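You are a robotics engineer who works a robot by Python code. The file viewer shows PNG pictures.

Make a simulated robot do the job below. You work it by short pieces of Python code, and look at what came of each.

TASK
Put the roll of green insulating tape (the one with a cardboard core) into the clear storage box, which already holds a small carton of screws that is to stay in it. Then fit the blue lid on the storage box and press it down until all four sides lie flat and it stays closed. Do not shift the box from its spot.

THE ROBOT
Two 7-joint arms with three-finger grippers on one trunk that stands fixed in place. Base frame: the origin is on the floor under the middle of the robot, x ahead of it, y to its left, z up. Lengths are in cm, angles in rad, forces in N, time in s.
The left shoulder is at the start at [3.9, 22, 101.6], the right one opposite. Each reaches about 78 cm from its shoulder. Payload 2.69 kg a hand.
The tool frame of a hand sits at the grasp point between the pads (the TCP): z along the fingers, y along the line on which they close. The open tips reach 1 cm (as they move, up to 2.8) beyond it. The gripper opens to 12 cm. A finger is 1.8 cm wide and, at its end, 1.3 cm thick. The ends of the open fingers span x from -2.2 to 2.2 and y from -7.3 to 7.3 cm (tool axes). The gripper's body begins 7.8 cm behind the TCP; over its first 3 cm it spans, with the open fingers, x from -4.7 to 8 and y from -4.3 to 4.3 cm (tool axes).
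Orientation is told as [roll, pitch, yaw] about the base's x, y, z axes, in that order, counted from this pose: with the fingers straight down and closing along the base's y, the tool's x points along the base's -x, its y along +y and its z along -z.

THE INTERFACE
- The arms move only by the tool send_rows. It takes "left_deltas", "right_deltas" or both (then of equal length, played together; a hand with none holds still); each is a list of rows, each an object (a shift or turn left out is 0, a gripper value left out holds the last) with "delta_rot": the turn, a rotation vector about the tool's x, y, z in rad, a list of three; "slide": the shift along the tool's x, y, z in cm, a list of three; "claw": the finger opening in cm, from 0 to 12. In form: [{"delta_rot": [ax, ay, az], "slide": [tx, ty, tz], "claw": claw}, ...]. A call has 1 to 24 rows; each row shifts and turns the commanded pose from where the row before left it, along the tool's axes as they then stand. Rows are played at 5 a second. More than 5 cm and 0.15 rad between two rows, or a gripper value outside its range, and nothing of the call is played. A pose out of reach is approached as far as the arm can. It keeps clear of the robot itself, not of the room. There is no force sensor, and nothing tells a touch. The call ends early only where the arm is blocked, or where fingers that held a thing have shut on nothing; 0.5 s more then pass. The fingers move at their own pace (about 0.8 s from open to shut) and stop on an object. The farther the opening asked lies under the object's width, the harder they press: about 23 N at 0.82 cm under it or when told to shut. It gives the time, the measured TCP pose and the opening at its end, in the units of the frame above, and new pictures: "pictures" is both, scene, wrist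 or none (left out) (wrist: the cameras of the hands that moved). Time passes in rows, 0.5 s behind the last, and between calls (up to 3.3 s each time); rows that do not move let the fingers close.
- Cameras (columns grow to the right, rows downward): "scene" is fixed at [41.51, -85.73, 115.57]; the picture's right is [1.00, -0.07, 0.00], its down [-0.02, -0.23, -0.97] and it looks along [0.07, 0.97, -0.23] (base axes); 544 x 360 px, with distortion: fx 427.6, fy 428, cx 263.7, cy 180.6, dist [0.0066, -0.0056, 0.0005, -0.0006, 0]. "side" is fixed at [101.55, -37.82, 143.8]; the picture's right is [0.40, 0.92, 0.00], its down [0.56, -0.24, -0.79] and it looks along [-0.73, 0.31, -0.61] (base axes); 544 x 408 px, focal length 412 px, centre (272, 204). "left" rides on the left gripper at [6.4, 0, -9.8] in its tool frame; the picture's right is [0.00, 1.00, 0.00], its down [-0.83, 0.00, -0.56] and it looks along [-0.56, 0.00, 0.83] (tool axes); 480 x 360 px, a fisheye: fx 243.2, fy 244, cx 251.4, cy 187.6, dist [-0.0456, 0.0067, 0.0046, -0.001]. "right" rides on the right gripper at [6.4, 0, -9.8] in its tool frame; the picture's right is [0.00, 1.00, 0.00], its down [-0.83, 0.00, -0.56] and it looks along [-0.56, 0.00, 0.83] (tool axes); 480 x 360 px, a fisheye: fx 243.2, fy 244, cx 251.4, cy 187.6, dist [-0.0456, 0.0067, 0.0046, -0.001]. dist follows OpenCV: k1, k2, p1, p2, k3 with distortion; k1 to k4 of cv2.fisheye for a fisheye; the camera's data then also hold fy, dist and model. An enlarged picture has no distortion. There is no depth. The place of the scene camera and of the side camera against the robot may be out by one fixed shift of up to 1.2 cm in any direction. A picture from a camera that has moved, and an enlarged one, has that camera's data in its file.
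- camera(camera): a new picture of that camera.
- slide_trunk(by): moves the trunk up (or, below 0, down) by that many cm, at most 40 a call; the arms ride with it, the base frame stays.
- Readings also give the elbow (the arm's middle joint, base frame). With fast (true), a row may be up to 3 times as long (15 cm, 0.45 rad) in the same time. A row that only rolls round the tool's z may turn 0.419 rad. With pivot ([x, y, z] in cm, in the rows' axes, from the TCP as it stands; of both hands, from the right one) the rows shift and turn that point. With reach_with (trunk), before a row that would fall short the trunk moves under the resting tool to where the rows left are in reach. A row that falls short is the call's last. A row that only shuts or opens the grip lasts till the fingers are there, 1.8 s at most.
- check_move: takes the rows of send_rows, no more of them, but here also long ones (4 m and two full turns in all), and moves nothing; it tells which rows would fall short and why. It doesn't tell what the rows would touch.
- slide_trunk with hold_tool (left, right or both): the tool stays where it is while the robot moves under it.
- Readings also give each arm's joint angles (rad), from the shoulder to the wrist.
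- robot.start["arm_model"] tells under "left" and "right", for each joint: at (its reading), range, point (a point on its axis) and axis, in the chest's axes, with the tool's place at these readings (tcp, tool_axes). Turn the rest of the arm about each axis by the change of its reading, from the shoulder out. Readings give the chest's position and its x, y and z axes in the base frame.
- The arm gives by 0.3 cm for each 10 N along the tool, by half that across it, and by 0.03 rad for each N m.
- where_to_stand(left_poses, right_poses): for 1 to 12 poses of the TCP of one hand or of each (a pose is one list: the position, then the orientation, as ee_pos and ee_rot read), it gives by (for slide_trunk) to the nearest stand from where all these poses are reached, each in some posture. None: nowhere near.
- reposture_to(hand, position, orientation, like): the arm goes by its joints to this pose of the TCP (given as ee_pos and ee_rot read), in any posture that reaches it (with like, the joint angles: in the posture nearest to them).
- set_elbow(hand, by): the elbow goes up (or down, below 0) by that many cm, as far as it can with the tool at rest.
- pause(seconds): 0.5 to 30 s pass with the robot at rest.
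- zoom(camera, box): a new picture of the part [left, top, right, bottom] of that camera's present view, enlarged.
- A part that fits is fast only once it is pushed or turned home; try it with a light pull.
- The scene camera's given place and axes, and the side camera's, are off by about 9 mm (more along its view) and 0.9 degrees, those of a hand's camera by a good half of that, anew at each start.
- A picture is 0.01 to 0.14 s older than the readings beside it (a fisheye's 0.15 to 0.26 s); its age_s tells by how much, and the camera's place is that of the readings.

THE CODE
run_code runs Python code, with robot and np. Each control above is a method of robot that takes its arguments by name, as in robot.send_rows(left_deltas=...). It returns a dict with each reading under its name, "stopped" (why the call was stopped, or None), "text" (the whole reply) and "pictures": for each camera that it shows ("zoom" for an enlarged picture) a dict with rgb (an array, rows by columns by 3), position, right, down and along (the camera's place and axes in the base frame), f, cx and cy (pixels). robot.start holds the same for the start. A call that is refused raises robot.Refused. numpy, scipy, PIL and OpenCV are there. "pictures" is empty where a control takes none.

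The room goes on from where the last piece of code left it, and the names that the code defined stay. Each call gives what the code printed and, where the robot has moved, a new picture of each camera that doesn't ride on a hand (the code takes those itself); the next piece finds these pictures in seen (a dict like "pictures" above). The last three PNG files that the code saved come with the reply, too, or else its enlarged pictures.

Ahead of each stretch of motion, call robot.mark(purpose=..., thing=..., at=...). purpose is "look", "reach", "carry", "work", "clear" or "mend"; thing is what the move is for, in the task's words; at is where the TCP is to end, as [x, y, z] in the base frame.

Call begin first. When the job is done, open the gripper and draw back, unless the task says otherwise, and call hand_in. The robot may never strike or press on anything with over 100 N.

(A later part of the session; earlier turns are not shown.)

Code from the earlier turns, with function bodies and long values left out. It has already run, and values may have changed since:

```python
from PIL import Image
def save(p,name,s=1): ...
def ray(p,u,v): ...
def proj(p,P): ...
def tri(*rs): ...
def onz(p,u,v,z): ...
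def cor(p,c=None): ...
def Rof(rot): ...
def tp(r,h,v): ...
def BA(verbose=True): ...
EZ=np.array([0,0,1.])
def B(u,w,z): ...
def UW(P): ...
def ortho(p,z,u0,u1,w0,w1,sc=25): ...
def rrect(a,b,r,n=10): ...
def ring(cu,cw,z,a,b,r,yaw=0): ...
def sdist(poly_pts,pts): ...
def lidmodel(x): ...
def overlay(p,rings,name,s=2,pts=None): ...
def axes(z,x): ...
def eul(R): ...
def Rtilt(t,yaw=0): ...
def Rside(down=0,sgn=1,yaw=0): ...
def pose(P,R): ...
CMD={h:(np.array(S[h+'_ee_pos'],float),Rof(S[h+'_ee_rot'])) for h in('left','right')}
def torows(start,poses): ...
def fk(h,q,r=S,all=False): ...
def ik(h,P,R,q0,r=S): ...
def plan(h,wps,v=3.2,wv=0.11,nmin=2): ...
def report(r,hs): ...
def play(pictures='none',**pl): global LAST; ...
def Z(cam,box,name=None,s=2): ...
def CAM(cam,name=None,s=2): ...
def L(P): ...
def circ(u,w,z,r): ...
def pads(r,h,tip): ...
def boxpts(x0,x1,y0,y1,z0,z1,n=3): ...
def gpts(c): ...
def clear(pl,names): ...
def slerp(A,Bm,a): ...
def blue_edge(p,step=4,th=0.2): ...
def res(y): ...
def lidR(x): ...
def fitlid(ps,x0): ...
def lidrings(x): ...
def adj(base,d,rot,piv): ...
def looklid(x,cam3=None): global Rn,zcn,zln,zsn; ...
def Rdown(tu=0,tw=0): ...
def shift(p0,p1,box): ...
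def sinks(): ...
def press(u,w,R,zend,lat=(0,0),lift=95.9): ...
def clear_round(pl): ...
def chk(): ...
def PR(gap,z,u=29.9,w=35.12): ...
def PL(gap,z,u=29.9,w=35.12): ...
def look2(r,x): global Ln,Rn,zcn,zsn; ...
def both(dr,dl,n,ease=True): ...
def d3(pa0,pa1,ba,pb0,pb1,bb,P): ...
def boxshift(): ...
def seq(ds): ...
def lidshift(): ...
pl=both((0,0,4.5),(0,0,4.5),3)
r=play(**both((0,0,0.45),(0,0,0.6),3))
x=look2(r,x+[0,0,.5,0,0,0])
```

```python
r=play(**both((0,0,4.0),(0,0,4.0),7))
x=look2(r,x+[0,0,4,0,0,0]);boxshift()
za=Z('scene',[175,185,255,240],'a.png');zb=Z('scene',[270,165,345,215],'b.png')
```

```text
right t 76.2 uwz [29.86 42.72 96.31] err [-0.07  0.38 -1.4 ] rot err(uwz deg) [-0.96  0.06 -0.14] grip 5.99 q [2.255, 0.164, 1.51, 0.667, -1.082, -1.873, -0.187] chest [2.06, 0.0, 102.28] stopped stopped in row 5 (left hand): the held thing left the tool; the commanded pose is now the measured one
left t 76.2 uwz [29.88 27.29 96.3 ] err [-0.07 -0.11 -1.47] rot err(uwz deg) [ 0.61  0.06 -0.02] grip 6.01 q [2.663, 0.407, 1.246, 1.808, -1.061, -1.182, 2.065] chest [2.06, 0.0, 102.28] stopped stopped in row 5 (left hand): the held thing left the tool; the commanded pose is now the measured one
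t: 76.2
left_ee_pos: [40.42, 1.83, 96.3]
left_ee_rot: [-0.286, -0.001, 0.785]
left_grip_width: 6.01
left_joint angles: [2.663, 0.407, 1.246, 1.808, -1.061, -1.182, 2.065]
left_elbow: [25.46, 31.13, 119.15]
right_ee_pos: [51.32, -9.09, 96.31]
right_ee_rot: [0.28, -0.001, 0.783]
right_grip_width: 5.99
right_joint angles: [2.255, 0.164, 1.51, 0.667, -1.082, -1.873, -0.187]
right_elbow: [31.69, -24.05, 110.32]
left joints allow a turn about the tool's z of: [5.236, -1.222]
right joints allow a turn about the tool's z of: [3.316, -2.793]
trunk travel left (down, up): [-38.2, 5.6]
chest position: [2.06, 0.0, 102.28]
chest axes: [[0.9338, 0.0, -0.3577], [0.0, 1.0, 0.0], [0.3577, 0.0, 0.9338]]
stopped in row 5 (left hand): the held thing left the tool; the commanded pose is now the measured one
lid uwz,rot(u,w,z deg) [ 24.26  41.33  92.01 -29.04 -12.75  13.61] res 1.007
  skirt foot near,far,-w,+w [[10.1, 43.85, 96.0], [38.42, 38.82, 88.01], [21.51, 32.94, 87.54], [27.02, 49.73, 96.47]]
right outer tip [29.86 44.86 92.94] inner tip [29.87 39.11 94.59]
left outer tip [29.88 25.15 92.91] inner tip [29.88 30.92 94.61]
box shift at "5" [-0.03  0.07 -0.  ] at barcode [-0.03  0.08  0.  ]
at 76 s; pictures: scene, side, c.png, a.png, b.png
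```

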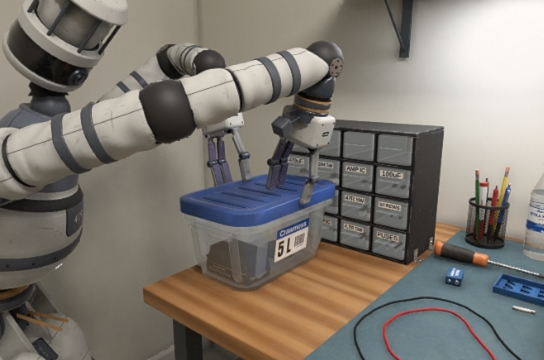

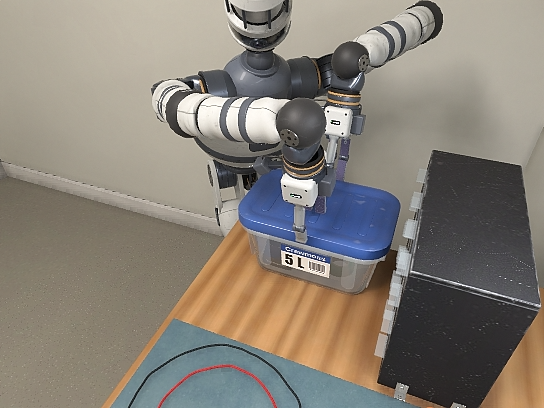

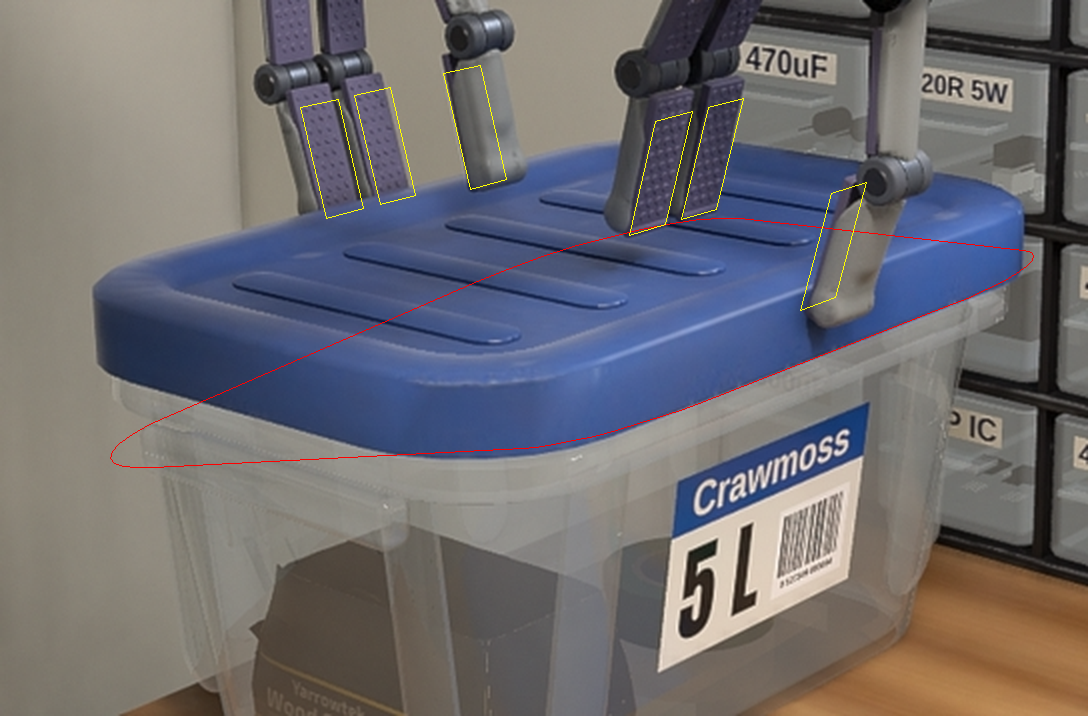

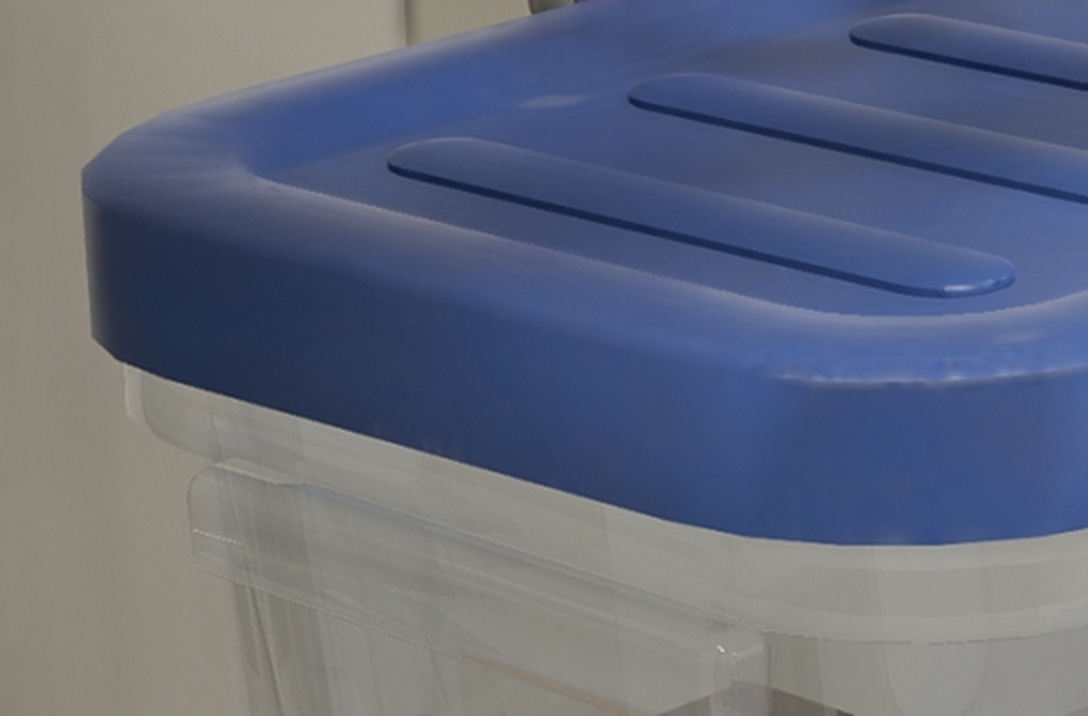

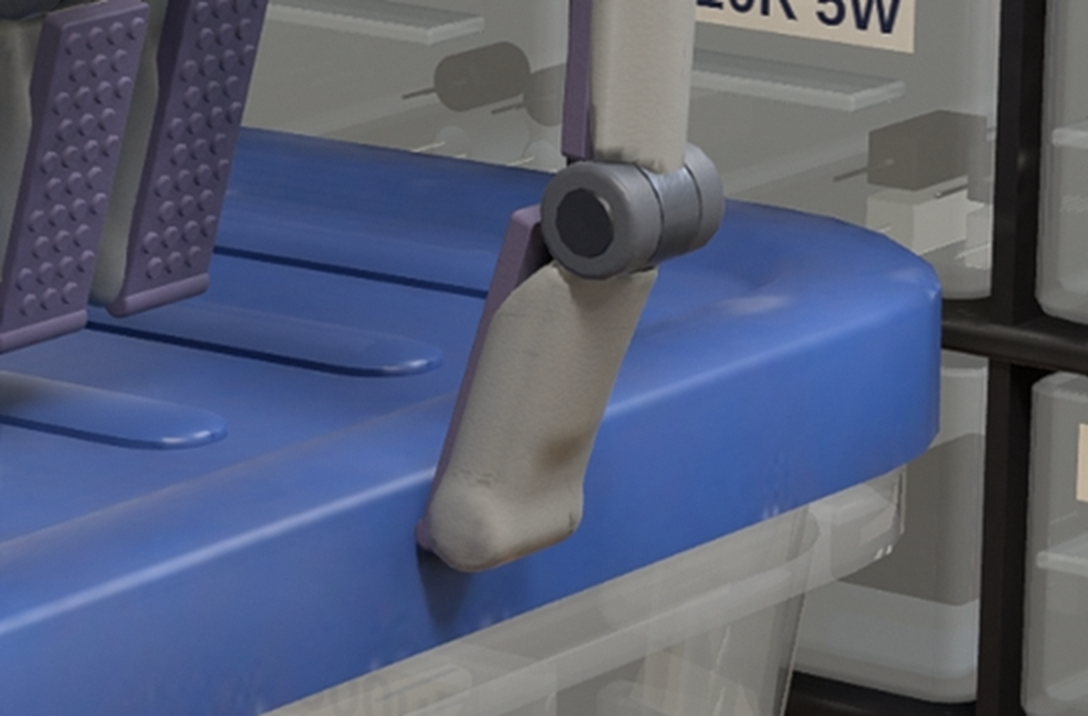

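```python
for h in('left','right'): CMD[h]=(np.array(r[h+'_ee_pos'],float),Rof(r[h+'_ee_rot']))
x=look2(r,np.array([29.85,35.2,91.2,0,0,0]));boxshift()
za=Z('left',[240,90,370,220]);zb=Z('right',[150,100,280,230])
im=Image.fromarray(np.hstack([np.asarray(za['rgb'])[::-1,::-1],np.asarray(zb['rgb'])[::-1,::-1]]).astype(np.uint8));im.resize((1440,720),Image.LANCZOS).save('a.png')
```

```text
lid uwz,rot(u,w,z deg) [29.88 35.21 91.18 -1.09 -0.15 -0.17] res 0.041
  skirt foot near,far,-w,+w [[14.95, 35.16, 91.21], [44.8, 35.25, 91.14], [29.91, 25.31, 90.99], [29.85, 45.11, 91.36]]
right outer tip [29.86 44.86 92.94] inner tip [29.87 39.11 94.59]
left outer tip [29.88 25.15 92.91] inner tip [29.88 30.92 94.61]
box shift at "5" [-0.03  0.07 -0.  ] at barcode [-0.03  0.08  0.  ]
at 76 s; pictures: b.png, c.png, a.png
```

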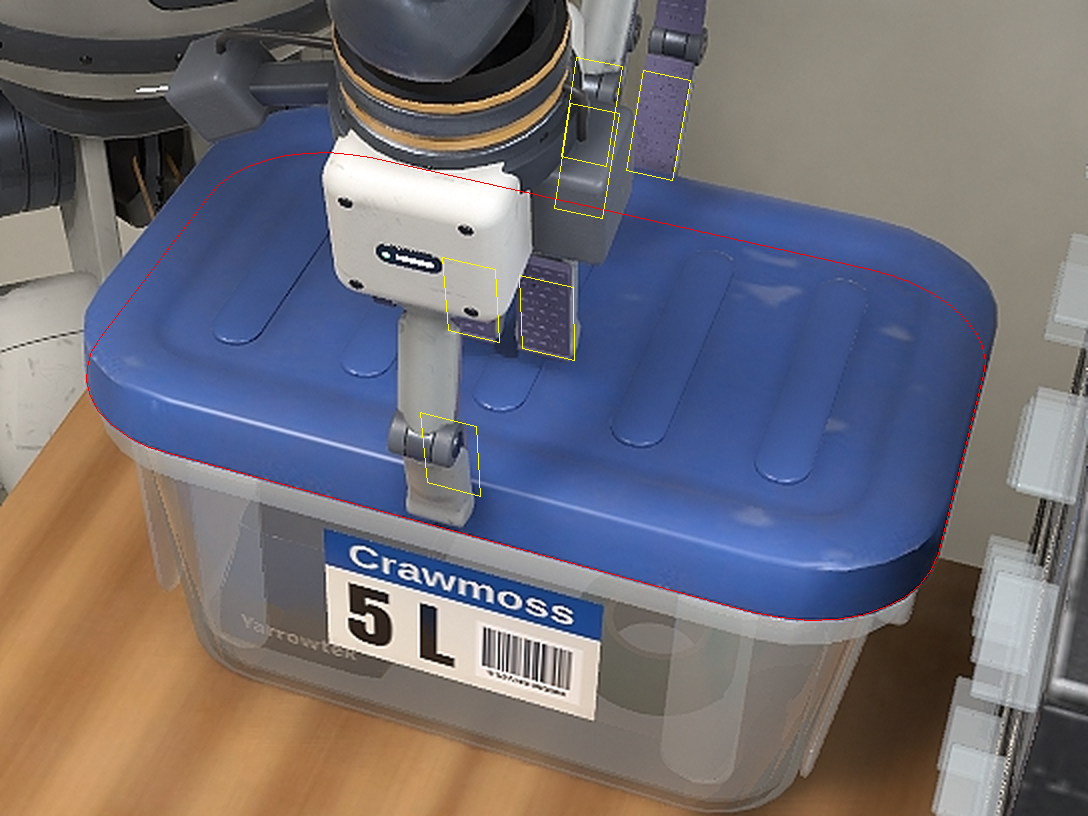

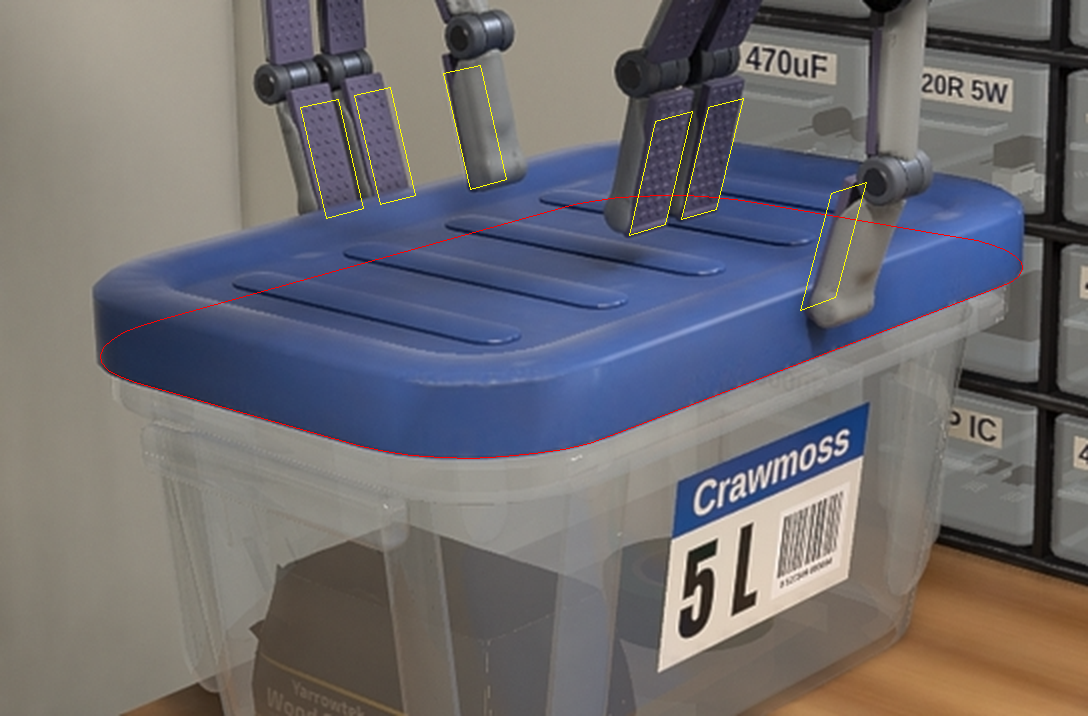

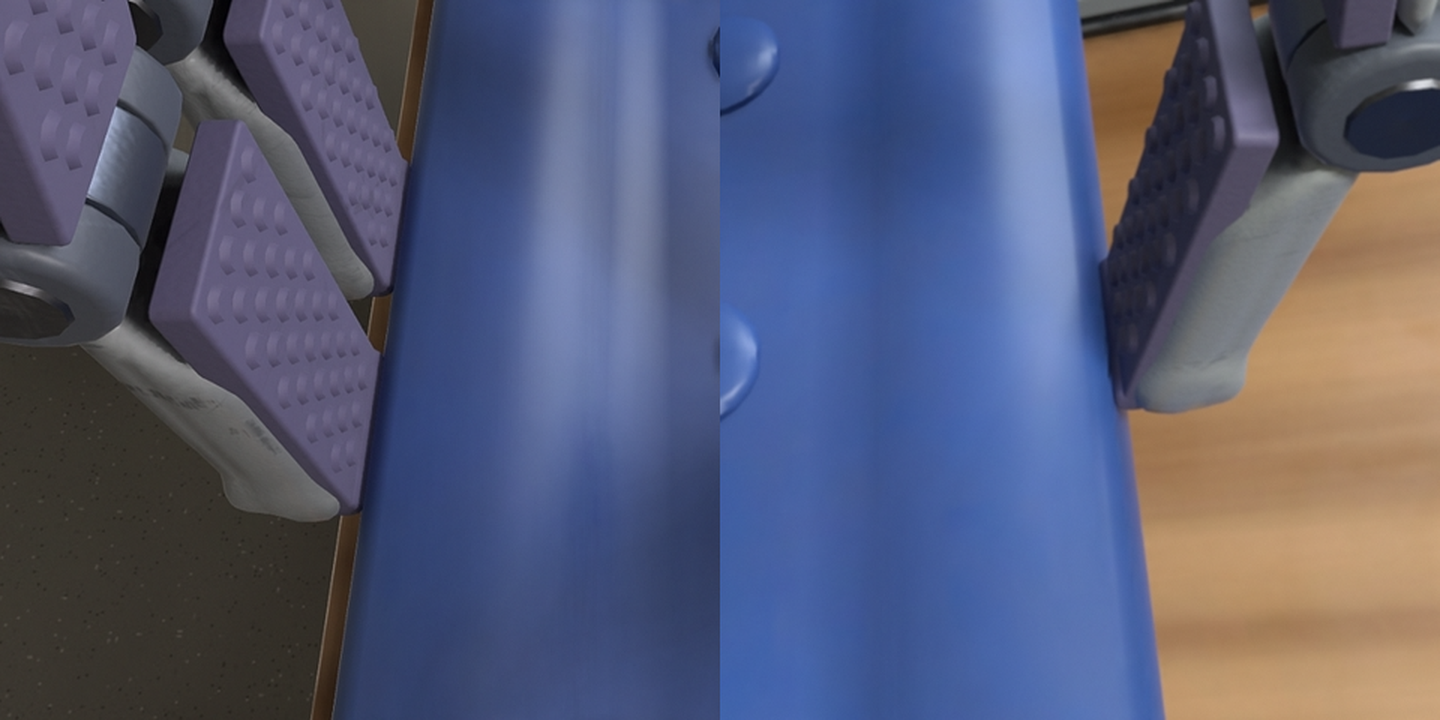

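```python
def sync(r):
    if r['stopped']:
        for h in('left','right'): CMD[h]=(np.array(r[h+'_ee_pos'],float),Rof(r[h+'_ee_rot']))
robot.mark(purpose='mend',thing='blue lid',at=L(CMD['right'][0]+3*EZ))
r=play(**seq([((0,0,-.1),(0,0,-.25)),((0,0,-.25),(0,0,-.6)),((0,-.15,-.3),(0,.15,-.7)),((0,-.28,-.3),(0,.28,-.7))]));sync(r)
x=look2(r,x);boxshift()
```

```text
right t 77.4 uwz [29.78 42.73 96.02] err [-0.08  0.29  0.01] rot err(uwz deg) [-0.23 -0.   -0.17] grip 6.12 q [2.253, 0.178, 1.508, 0.703, -1.082, -1.859, -0.168] chest [2.06, 0.0, 102.28] stopped None
left t 77.4 uwz [29.9  27.31 95.49] err [ 0.02 -0.26 -0.11] rot err(uwz deg) [ 0.52 -0.11 -0.11] grip 6.1 q [2.653, 0.398, 1.234, 1.815, -1.07, -1.168, 2.07] chest [2.06, 0.0, 102.28] stopped None
lid uwz,rot(u,w,z deg) [29.83 35.23 90.64 -2.63 -0.09 -0.31] res 0.035
  skirt foot near,far,-w,+w [[14.91, 35.15, 90.67], [44.76, 35.32, 90.62], [29.89, 25.34, 90.19], [29.78, 45.13, 91.1]]
right outer tip [29.77 44.95 92.64] inner tip [29.8  39.06 94.3 ]
left outer tip [29.9  25.1  92.11] inner tip [29.89 30.97 93.78]
box shift at "5" [-0.03  0.07 -0.  ] at barcode [-0.03  0.08  0.  ]
at 77 s; pictures: scene, side, b.png, c.png, a.png
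```

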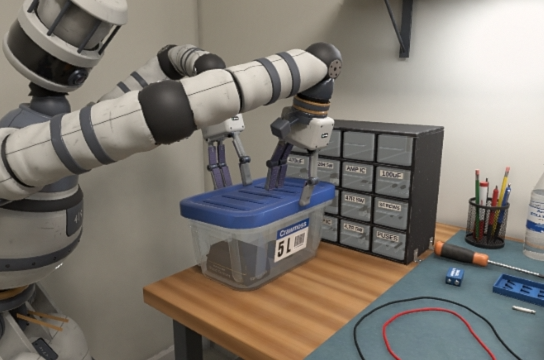

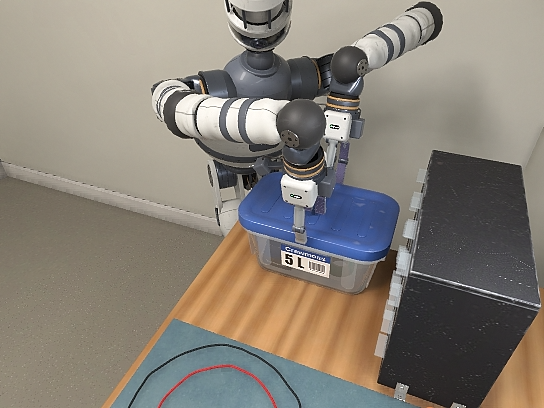

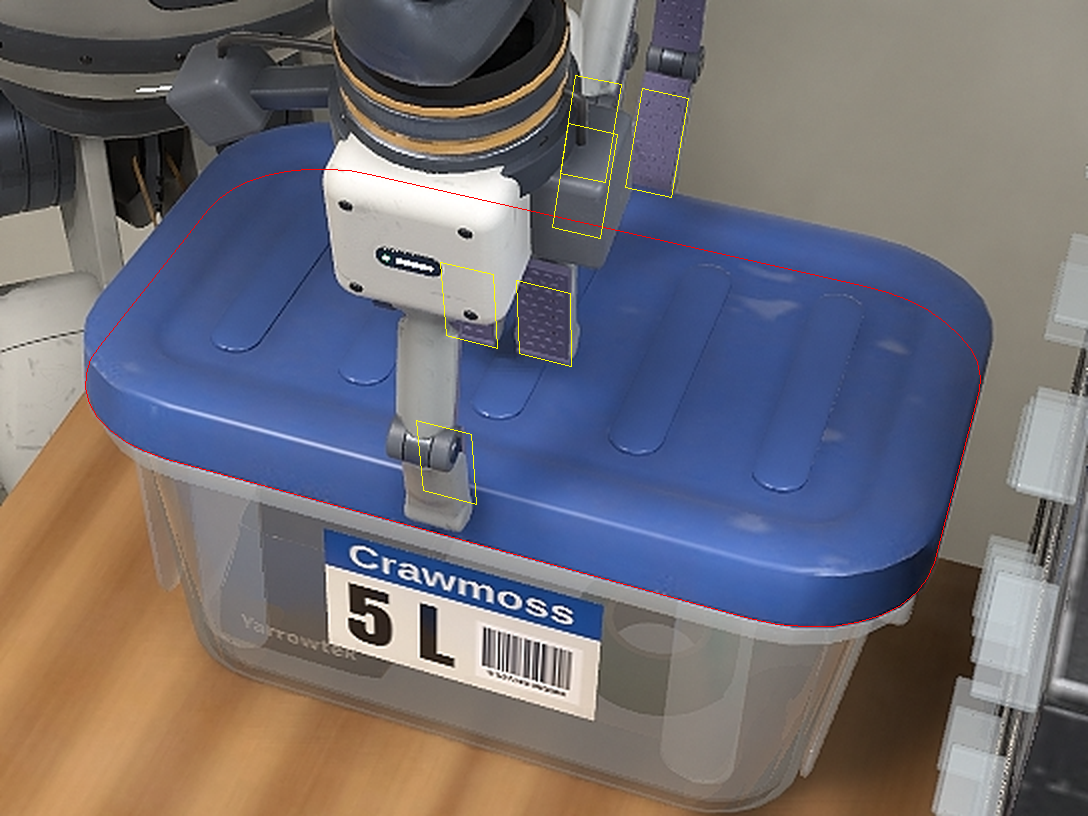

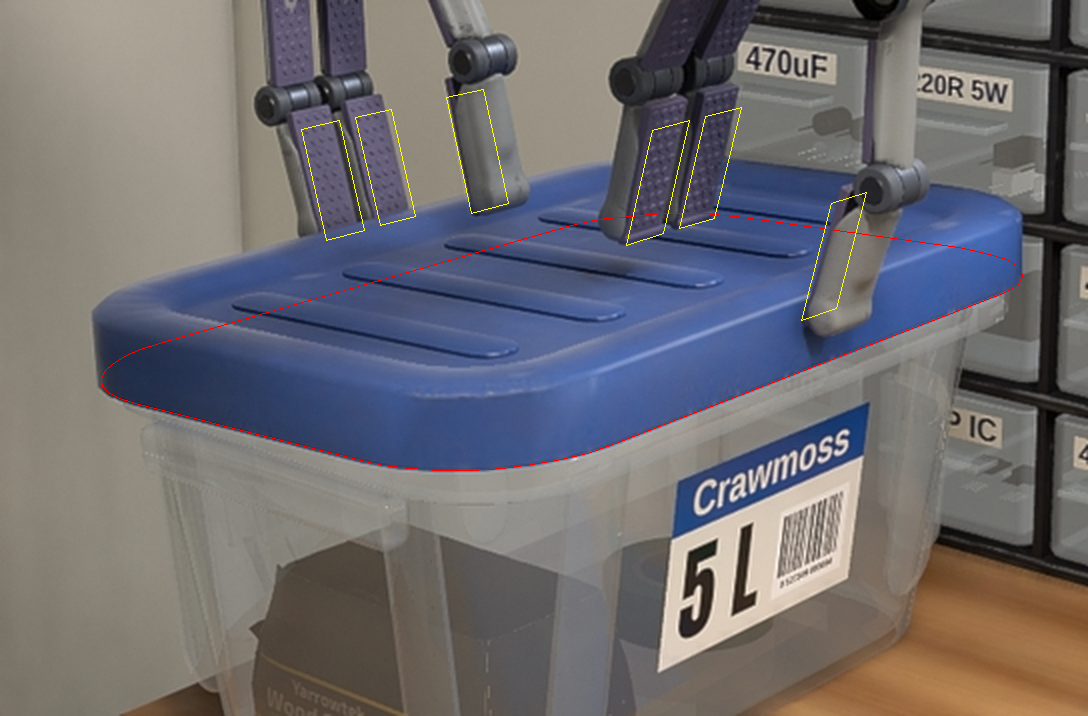

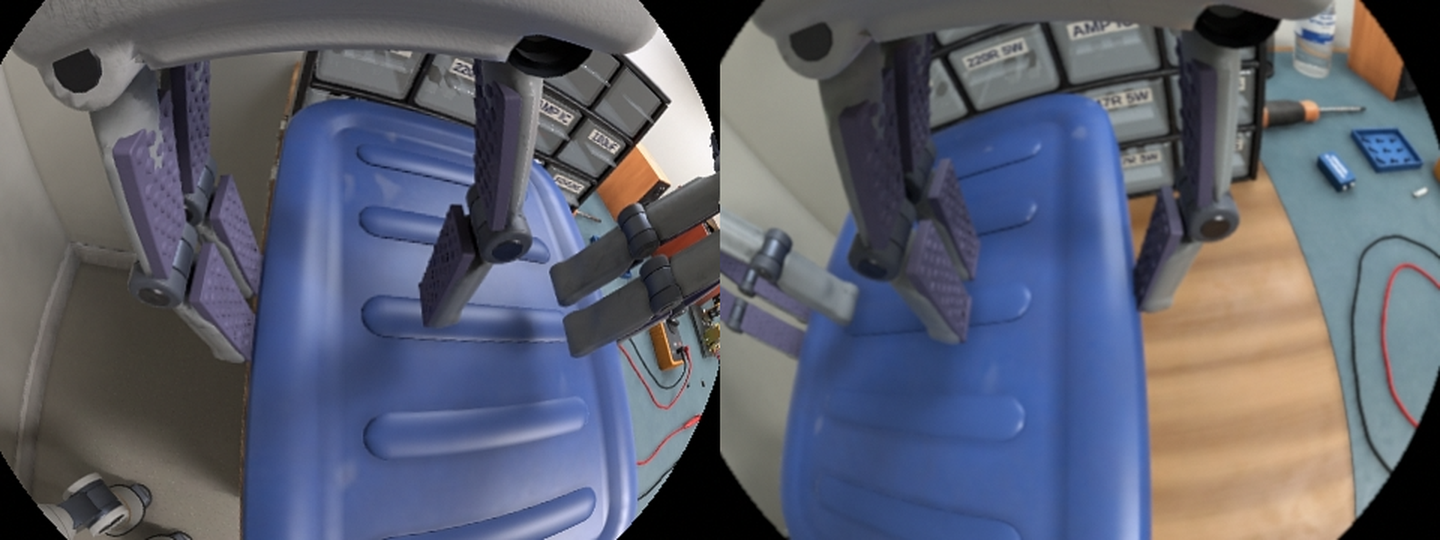

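```python
pl=seq([((0,0,0),(0,0,.4)),((0,0,.2),(0,0,1.1)),((0,0,.9),(0,0,1.85)),((0,0,1.7),(0,0,2.65)),((0,0,2.5),(0,0,3.45)),((0,0,3.1),(0,0,4.05)),((0,0,3.45),(0,0,4.4))])
c=robot.check_move(right_deltas=torows(CMD['right'],pl['right']),left_deltas=torows(CMD['left'],pl['left']))['text'];print(c)
if 'every row' in c:
    r=play(**pl);sync(r)
    x=look2(r,np.array([29.85,35.2,94.5,0,0,0]));boxshift()
```

```text
every row is in reach
right t 79.2 uwz [29.61 42.77 99.43] err [-0.25  0.34 -0.03] rot err(uwz deg) [-0.34  0.06 -0.29] grip 6.12 q [2.311, 0.094, 1.496, 0.52, -1.066, -1.951, -0.239] chest [2.05, 0.0, 102.28] stopped None
left t 79.2 uwz [29.87 27.41 99.88] err [-0.01 -0.16 -0.12] rot err(uwz deg) [ 0.52 -0.11 -0.23] grip 6.1 q [2.714, 0.382, 1.274, 1.712, -0.976, -1.267, 2.0] chest [2.05, 0.0, 102.28] stopped None
lid uwz,rot(u,w,z deg) [29.81 35.19 94.57  0.42 -0.33 -0.54] res 0.046
  skirt foot near,far,-w,+w [[14.88, 35.05, 94.66], [44.73, 35.33, 94.48], [29.9, 25.28, 94.64], [29.71, 45.09, 94.5]]
right outer tip [29.6  45.   96.05] inner tip [29.64 39.11 97.71]
left outer tip [29.87 25.2  96.5 ] inner tip [29.85 31.07 98.17]
box shift at "5" [-0.04  0.07 -0.  ] at barcode [-0.04  0.09  0.  ]
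at 79 s; pictures: scene, side, b.png, c.png, a.png
```

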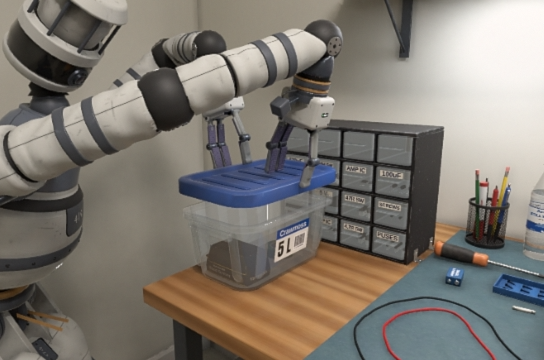

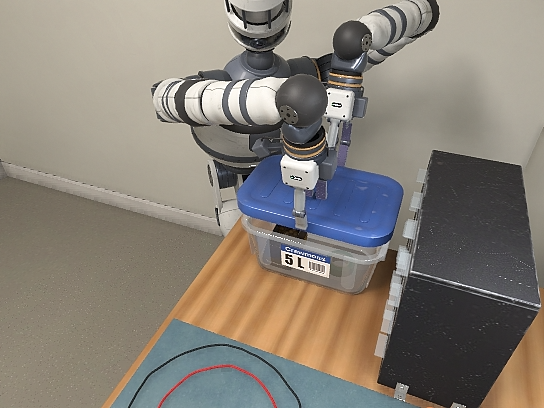

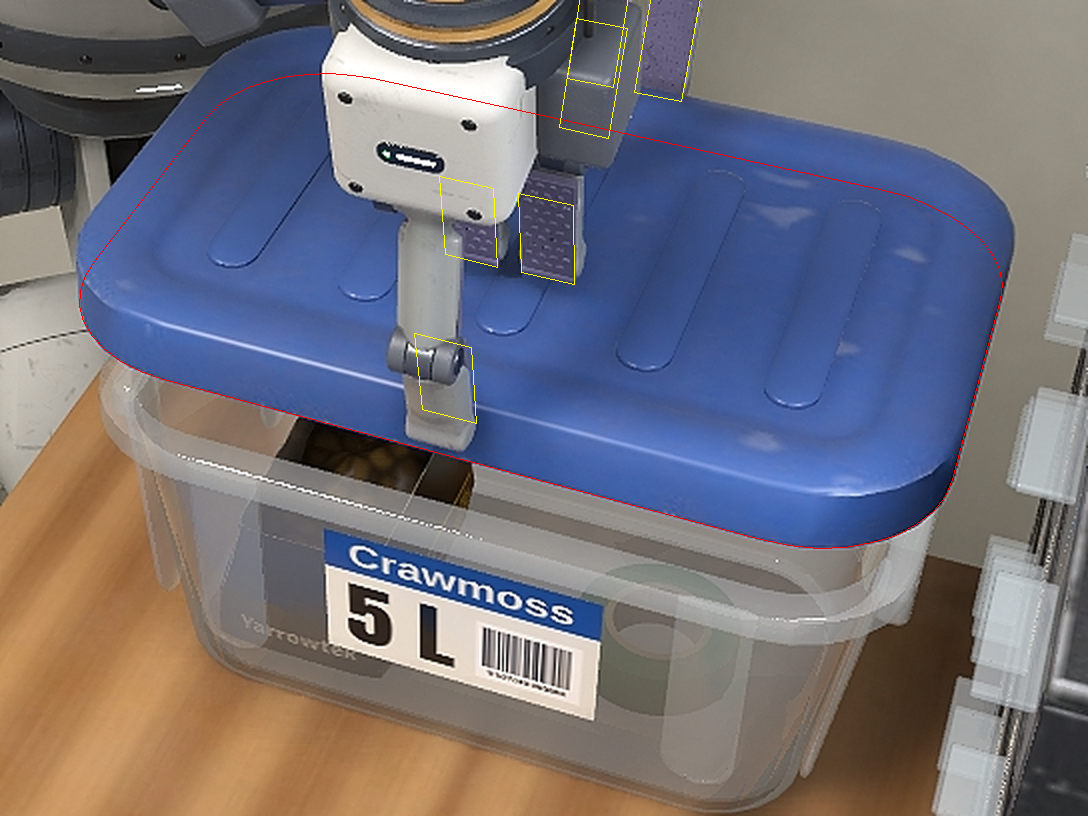

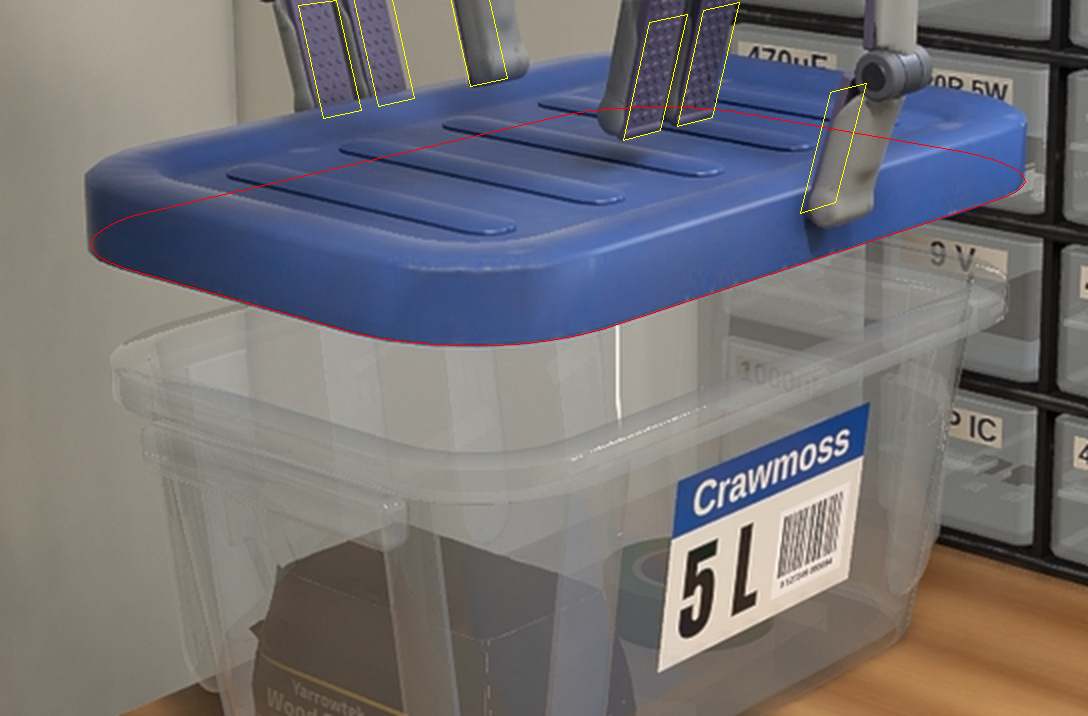

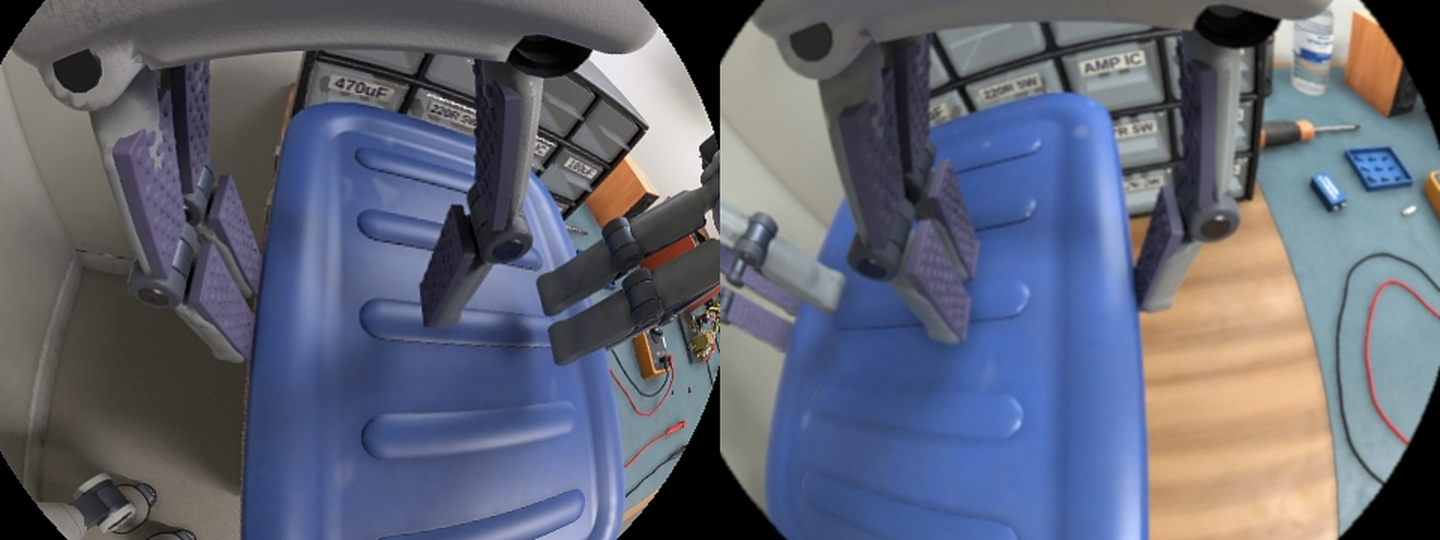

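```python
robot.mark(purpose='mend',thing='blue lid',at=L(CMD['right'][0]-5.2*EZ))
r=play(**both((0.08,-0.02,-3.2),(0.02,-0.02,-3.3),6));sync(r)
x=look2(r,np.array([29.85,35.2,91.3,0,0,0]));boxshift()
```

```text
right t 80.8 uwz [29.73 42.69 96.28] err [-0.21  0.27  0.02] rot err(uwz deg) [-0.34 -0.   -0.17] grip 6.12 q [2.265, 0.169, 1.477, 0.688, -1.058, -1.855, -0.18] chest [2.04, 0.01, 102.31] stopped None
left t 80.8 uwz [29.99 27.41 96.57] err [ 0.09 -0.13 -0.13] rot err(uwz deg) [ 0.52  0.06 -0.06] grip 6.1 q [2.672, 0.393, 1.237, 1.789, -1.04, -1.189, 2.049] chest [2.04, 0.01, 102.31] stopped None
lid uwz,rot(u,w,z deg) [29.88 35.17 91.29 -0.04 -0.34 -0.2 ] res 0.044
  skirt foot near,far,-w,+w [[14.96, 35.12, 91.38], [44.81, 35.22, 91.2], [29.92, 25.27, 91.29], [29.85, 45.07, 91.3]]
right outer tip [29.73 44.92 92.9 ] inner tip [29.76 39.03 94.56]
left outer tip [30.   25.21 93.19] inner tip [29.99 31.07 94.86]
box shift at "5" [-0.04  0.07 -0.  ] at barcode [-0.04  0.09  0.  ]
at 81 s; pictures: scene, side, b.png, c.png, a.png
```

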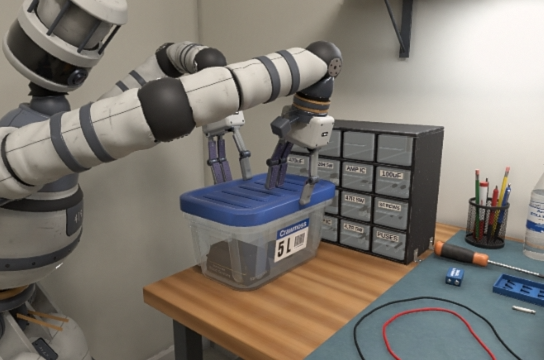

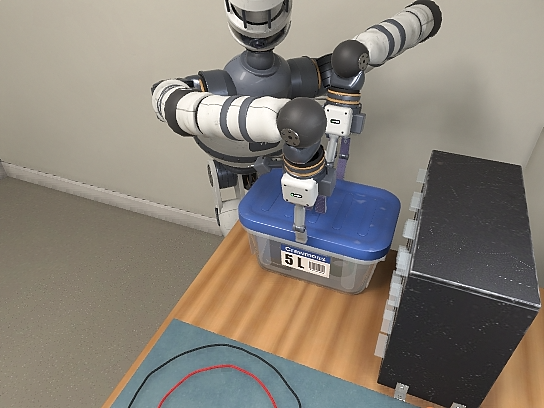

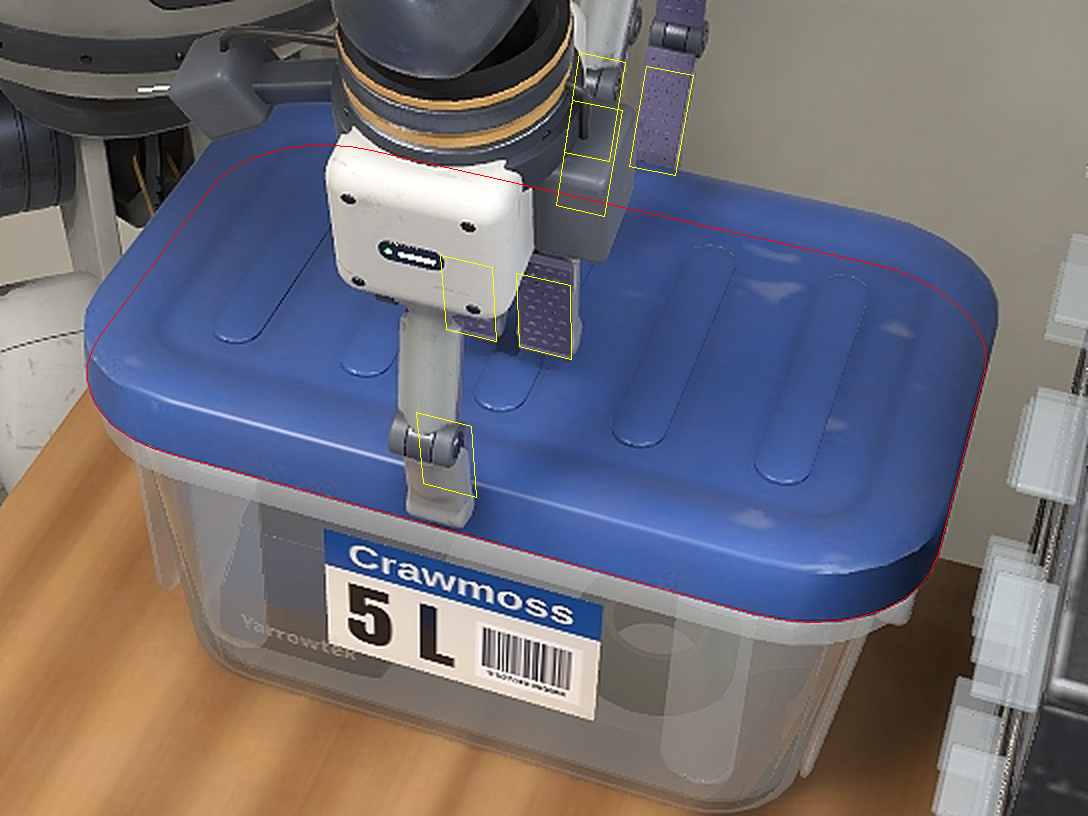

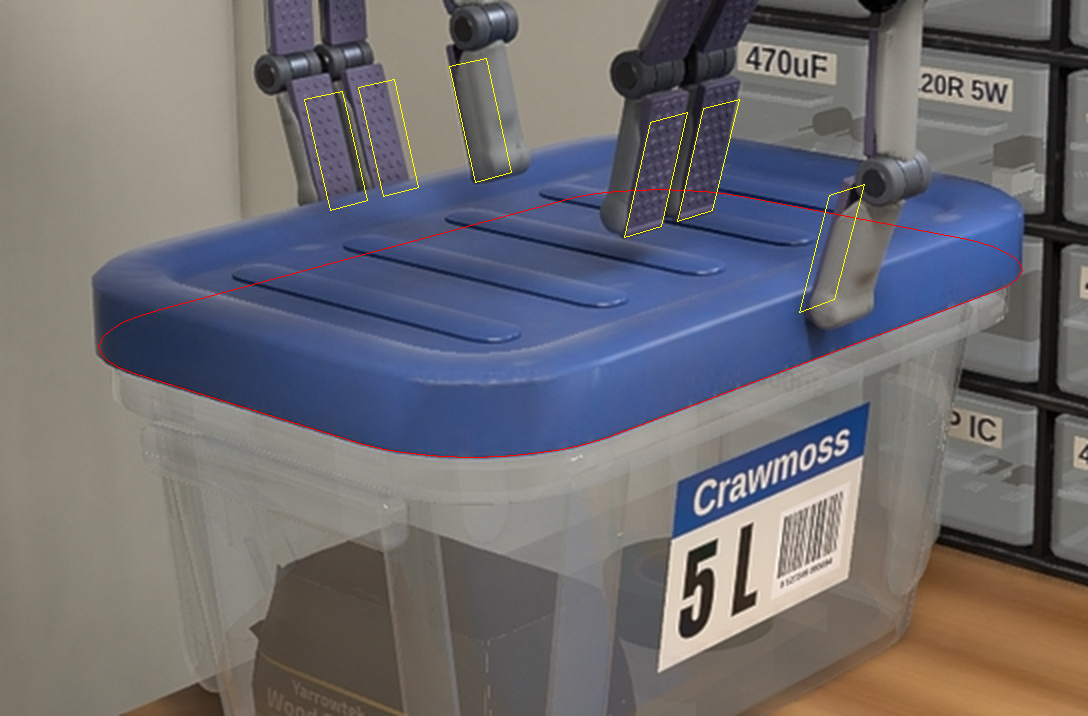

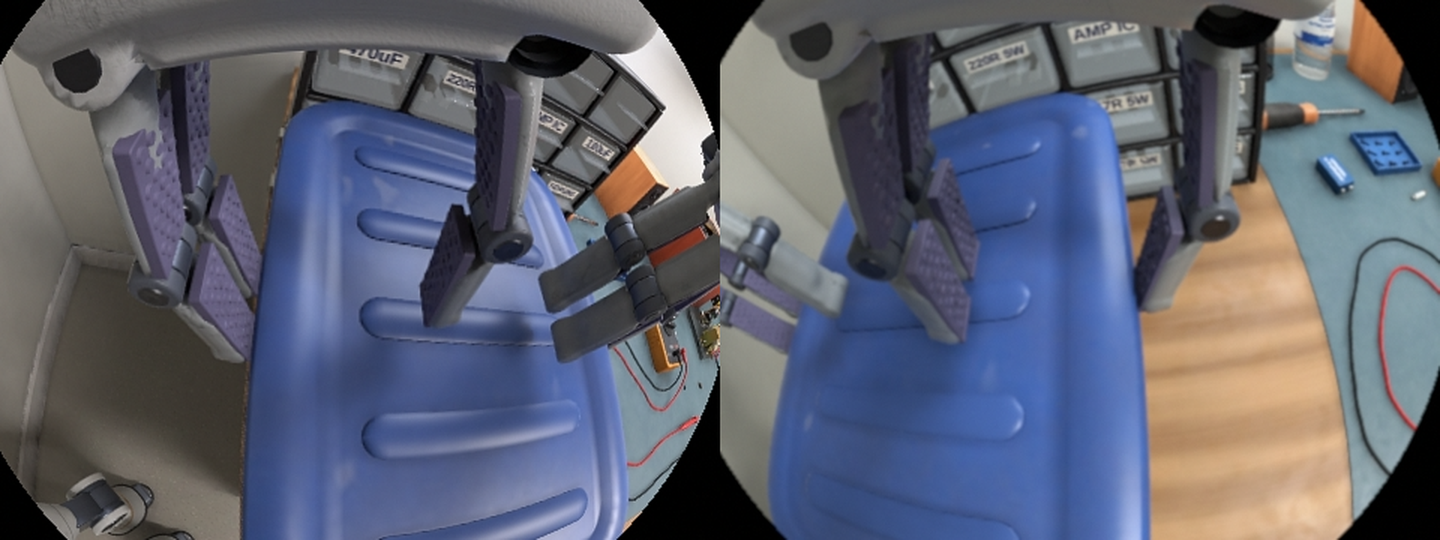

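```python
z0=x[2];tot=0
for d,n in((1.25,5),(0.35,2),(0.25,2)):
    r=play(**both((0,0,-d),(0,0,-d),n,ease=False));sync(r);tot+=d
    x=look2(r,x-[0,0,d,0,0,0]);print('expected foot',round(z0-tot,2));boxshift()
    if r['stopped'] or x[2]-(z0-tot)>0.25: break
```

```text
right t 82.1 uwz [29.8  42.79 95.03] err [-0.14  0.37  0.02] rot err(uwz deg) [-0.34 -0.   -0.17] grip 6.12 q [2.25, 0.19, 1.47, 0.735, -1.056, -1.824, -0.166] chest [2.05, 0.0, 102.31] stopped None
left t 82.1 uwz [29.95 27.46 95.36] err [ 0.05 -0.09 -0.09] rot err(uwz deg) [ 0.52 -0.06 -0.11] grip 6.1 q [2.662, 0.393, 1.218, 1.812, -1.059, -1.157, 2.063] chest [2.05, 0.0, 102.31] stopped None
lid uwz,rot(u,w,z deg) [29.86 35.28 90.16 -0.15 -0.18 -0.38] res 0.09
  skirt foot near,far,-w,+w [[14.94, 35.18, 90.2], [44.79, 35.38, 90.11], [29.93, 25.38, 90.13], [29.8, 45.18, 90.18]]
right outer tip [29.8  45.02 91.65] inner tip [29.83 39.12 93.31]
left outer tip [29.95 25.25 91.98] inner tip [29.94 31.12 93.65]
expected foot 90.04
box shift at "5" [-0.04  0.07 -0.  ] at barcode [-0.04  0.09  0.  ]
right t 82.8 uwz [29.88 42.81 94.61] err [-0.06  0.39 -0.05] rot err(uwz deg) [-0.34 -0.   -0.17] grip 6.12 q [2.244, 0.197, 1.466, 0.75, -1.058, -1.813, -0.161] chest [2.06, -0.01, 102.28] stopped None
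left t 82.8 uwz [29.89 27.29 95.18] err [-0.01 -0.26  0.08] rot err(uwz deg) [ 0.46 -0.06  0.  ] grip 6.1 q [2.648, 0.396, 1.229, 1.819, -1.077, -1.162, 2.075] chest [2.06, -0.01, 102.28] stopped None
lid uwz,rot(u,w,z deg) [29.86 35.21 89.77  0.23 -0.17 -0.22] res 0.089
  skirt foot near,far,-w,+w [[14.94, 35.16, 89.82], [44.79, 35.27, 89.73], [29.9, 25.31, 89.81], [29.82, 45.12, 89.73]]
right outer tip [29.87 45.04 91.23] inner tip [29.9  39.15 92.89]
left outer tip [29.89 25.08 91.79] inner tip [29.89 30.95 93.47]
expected foot 89.69
box shift at "5" [-0.04  0.07 -0.  ] at barcode [-0.04  0.09  0.  ]
right t 83.4 uwz [29.88 42.72 94.45] err [-0.06  0.31  0.04] rot err(uwz deg) [-0.34 -0.   -0.17] grip 6.12 q [2.243, 0.201, 1.464, 0.757, -1.056, -1.808, -0.159] chest [2.06, 0.0, 102.28] stopped None
left t 83.4 uwz [29.95 27.37 94.92] err [ 0.06 -0.18  0.07] rot err(uwz deg) [ 0.4  -0.06  0.  ] grip 6.1 q [2.646, 0.398, 1.227, 1.822, -1.08, -1.157, 2.077] chest [2.06, 0.0, 102.28] stopped None
lid uwz,rot(u,w,z deg) [29.89 35.16 89.58  0.35 -0.28 -0.26] res 0.092
  skirt foot near,far,-w,+w [[14.96, 35.09, 89.66], [44.81, 35.23, 89.51], [29.93, 25.26, 89.64], [29.84, 45.06, 89.52]]
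right outer tip [29.87 44.95 91.07] inner tip [29.9  39.06 92.73]
left outer tip [29.95 25.16 91.53] inner tip [29.95 31.03 93.21]
expected foot 89.44
box shift at "5" [-0.04  0.07  0.  ] at barcode [-0.03  0.09  0.  ]
at 83 s; pictures: scene, side, b.png, c.png, a.png
```

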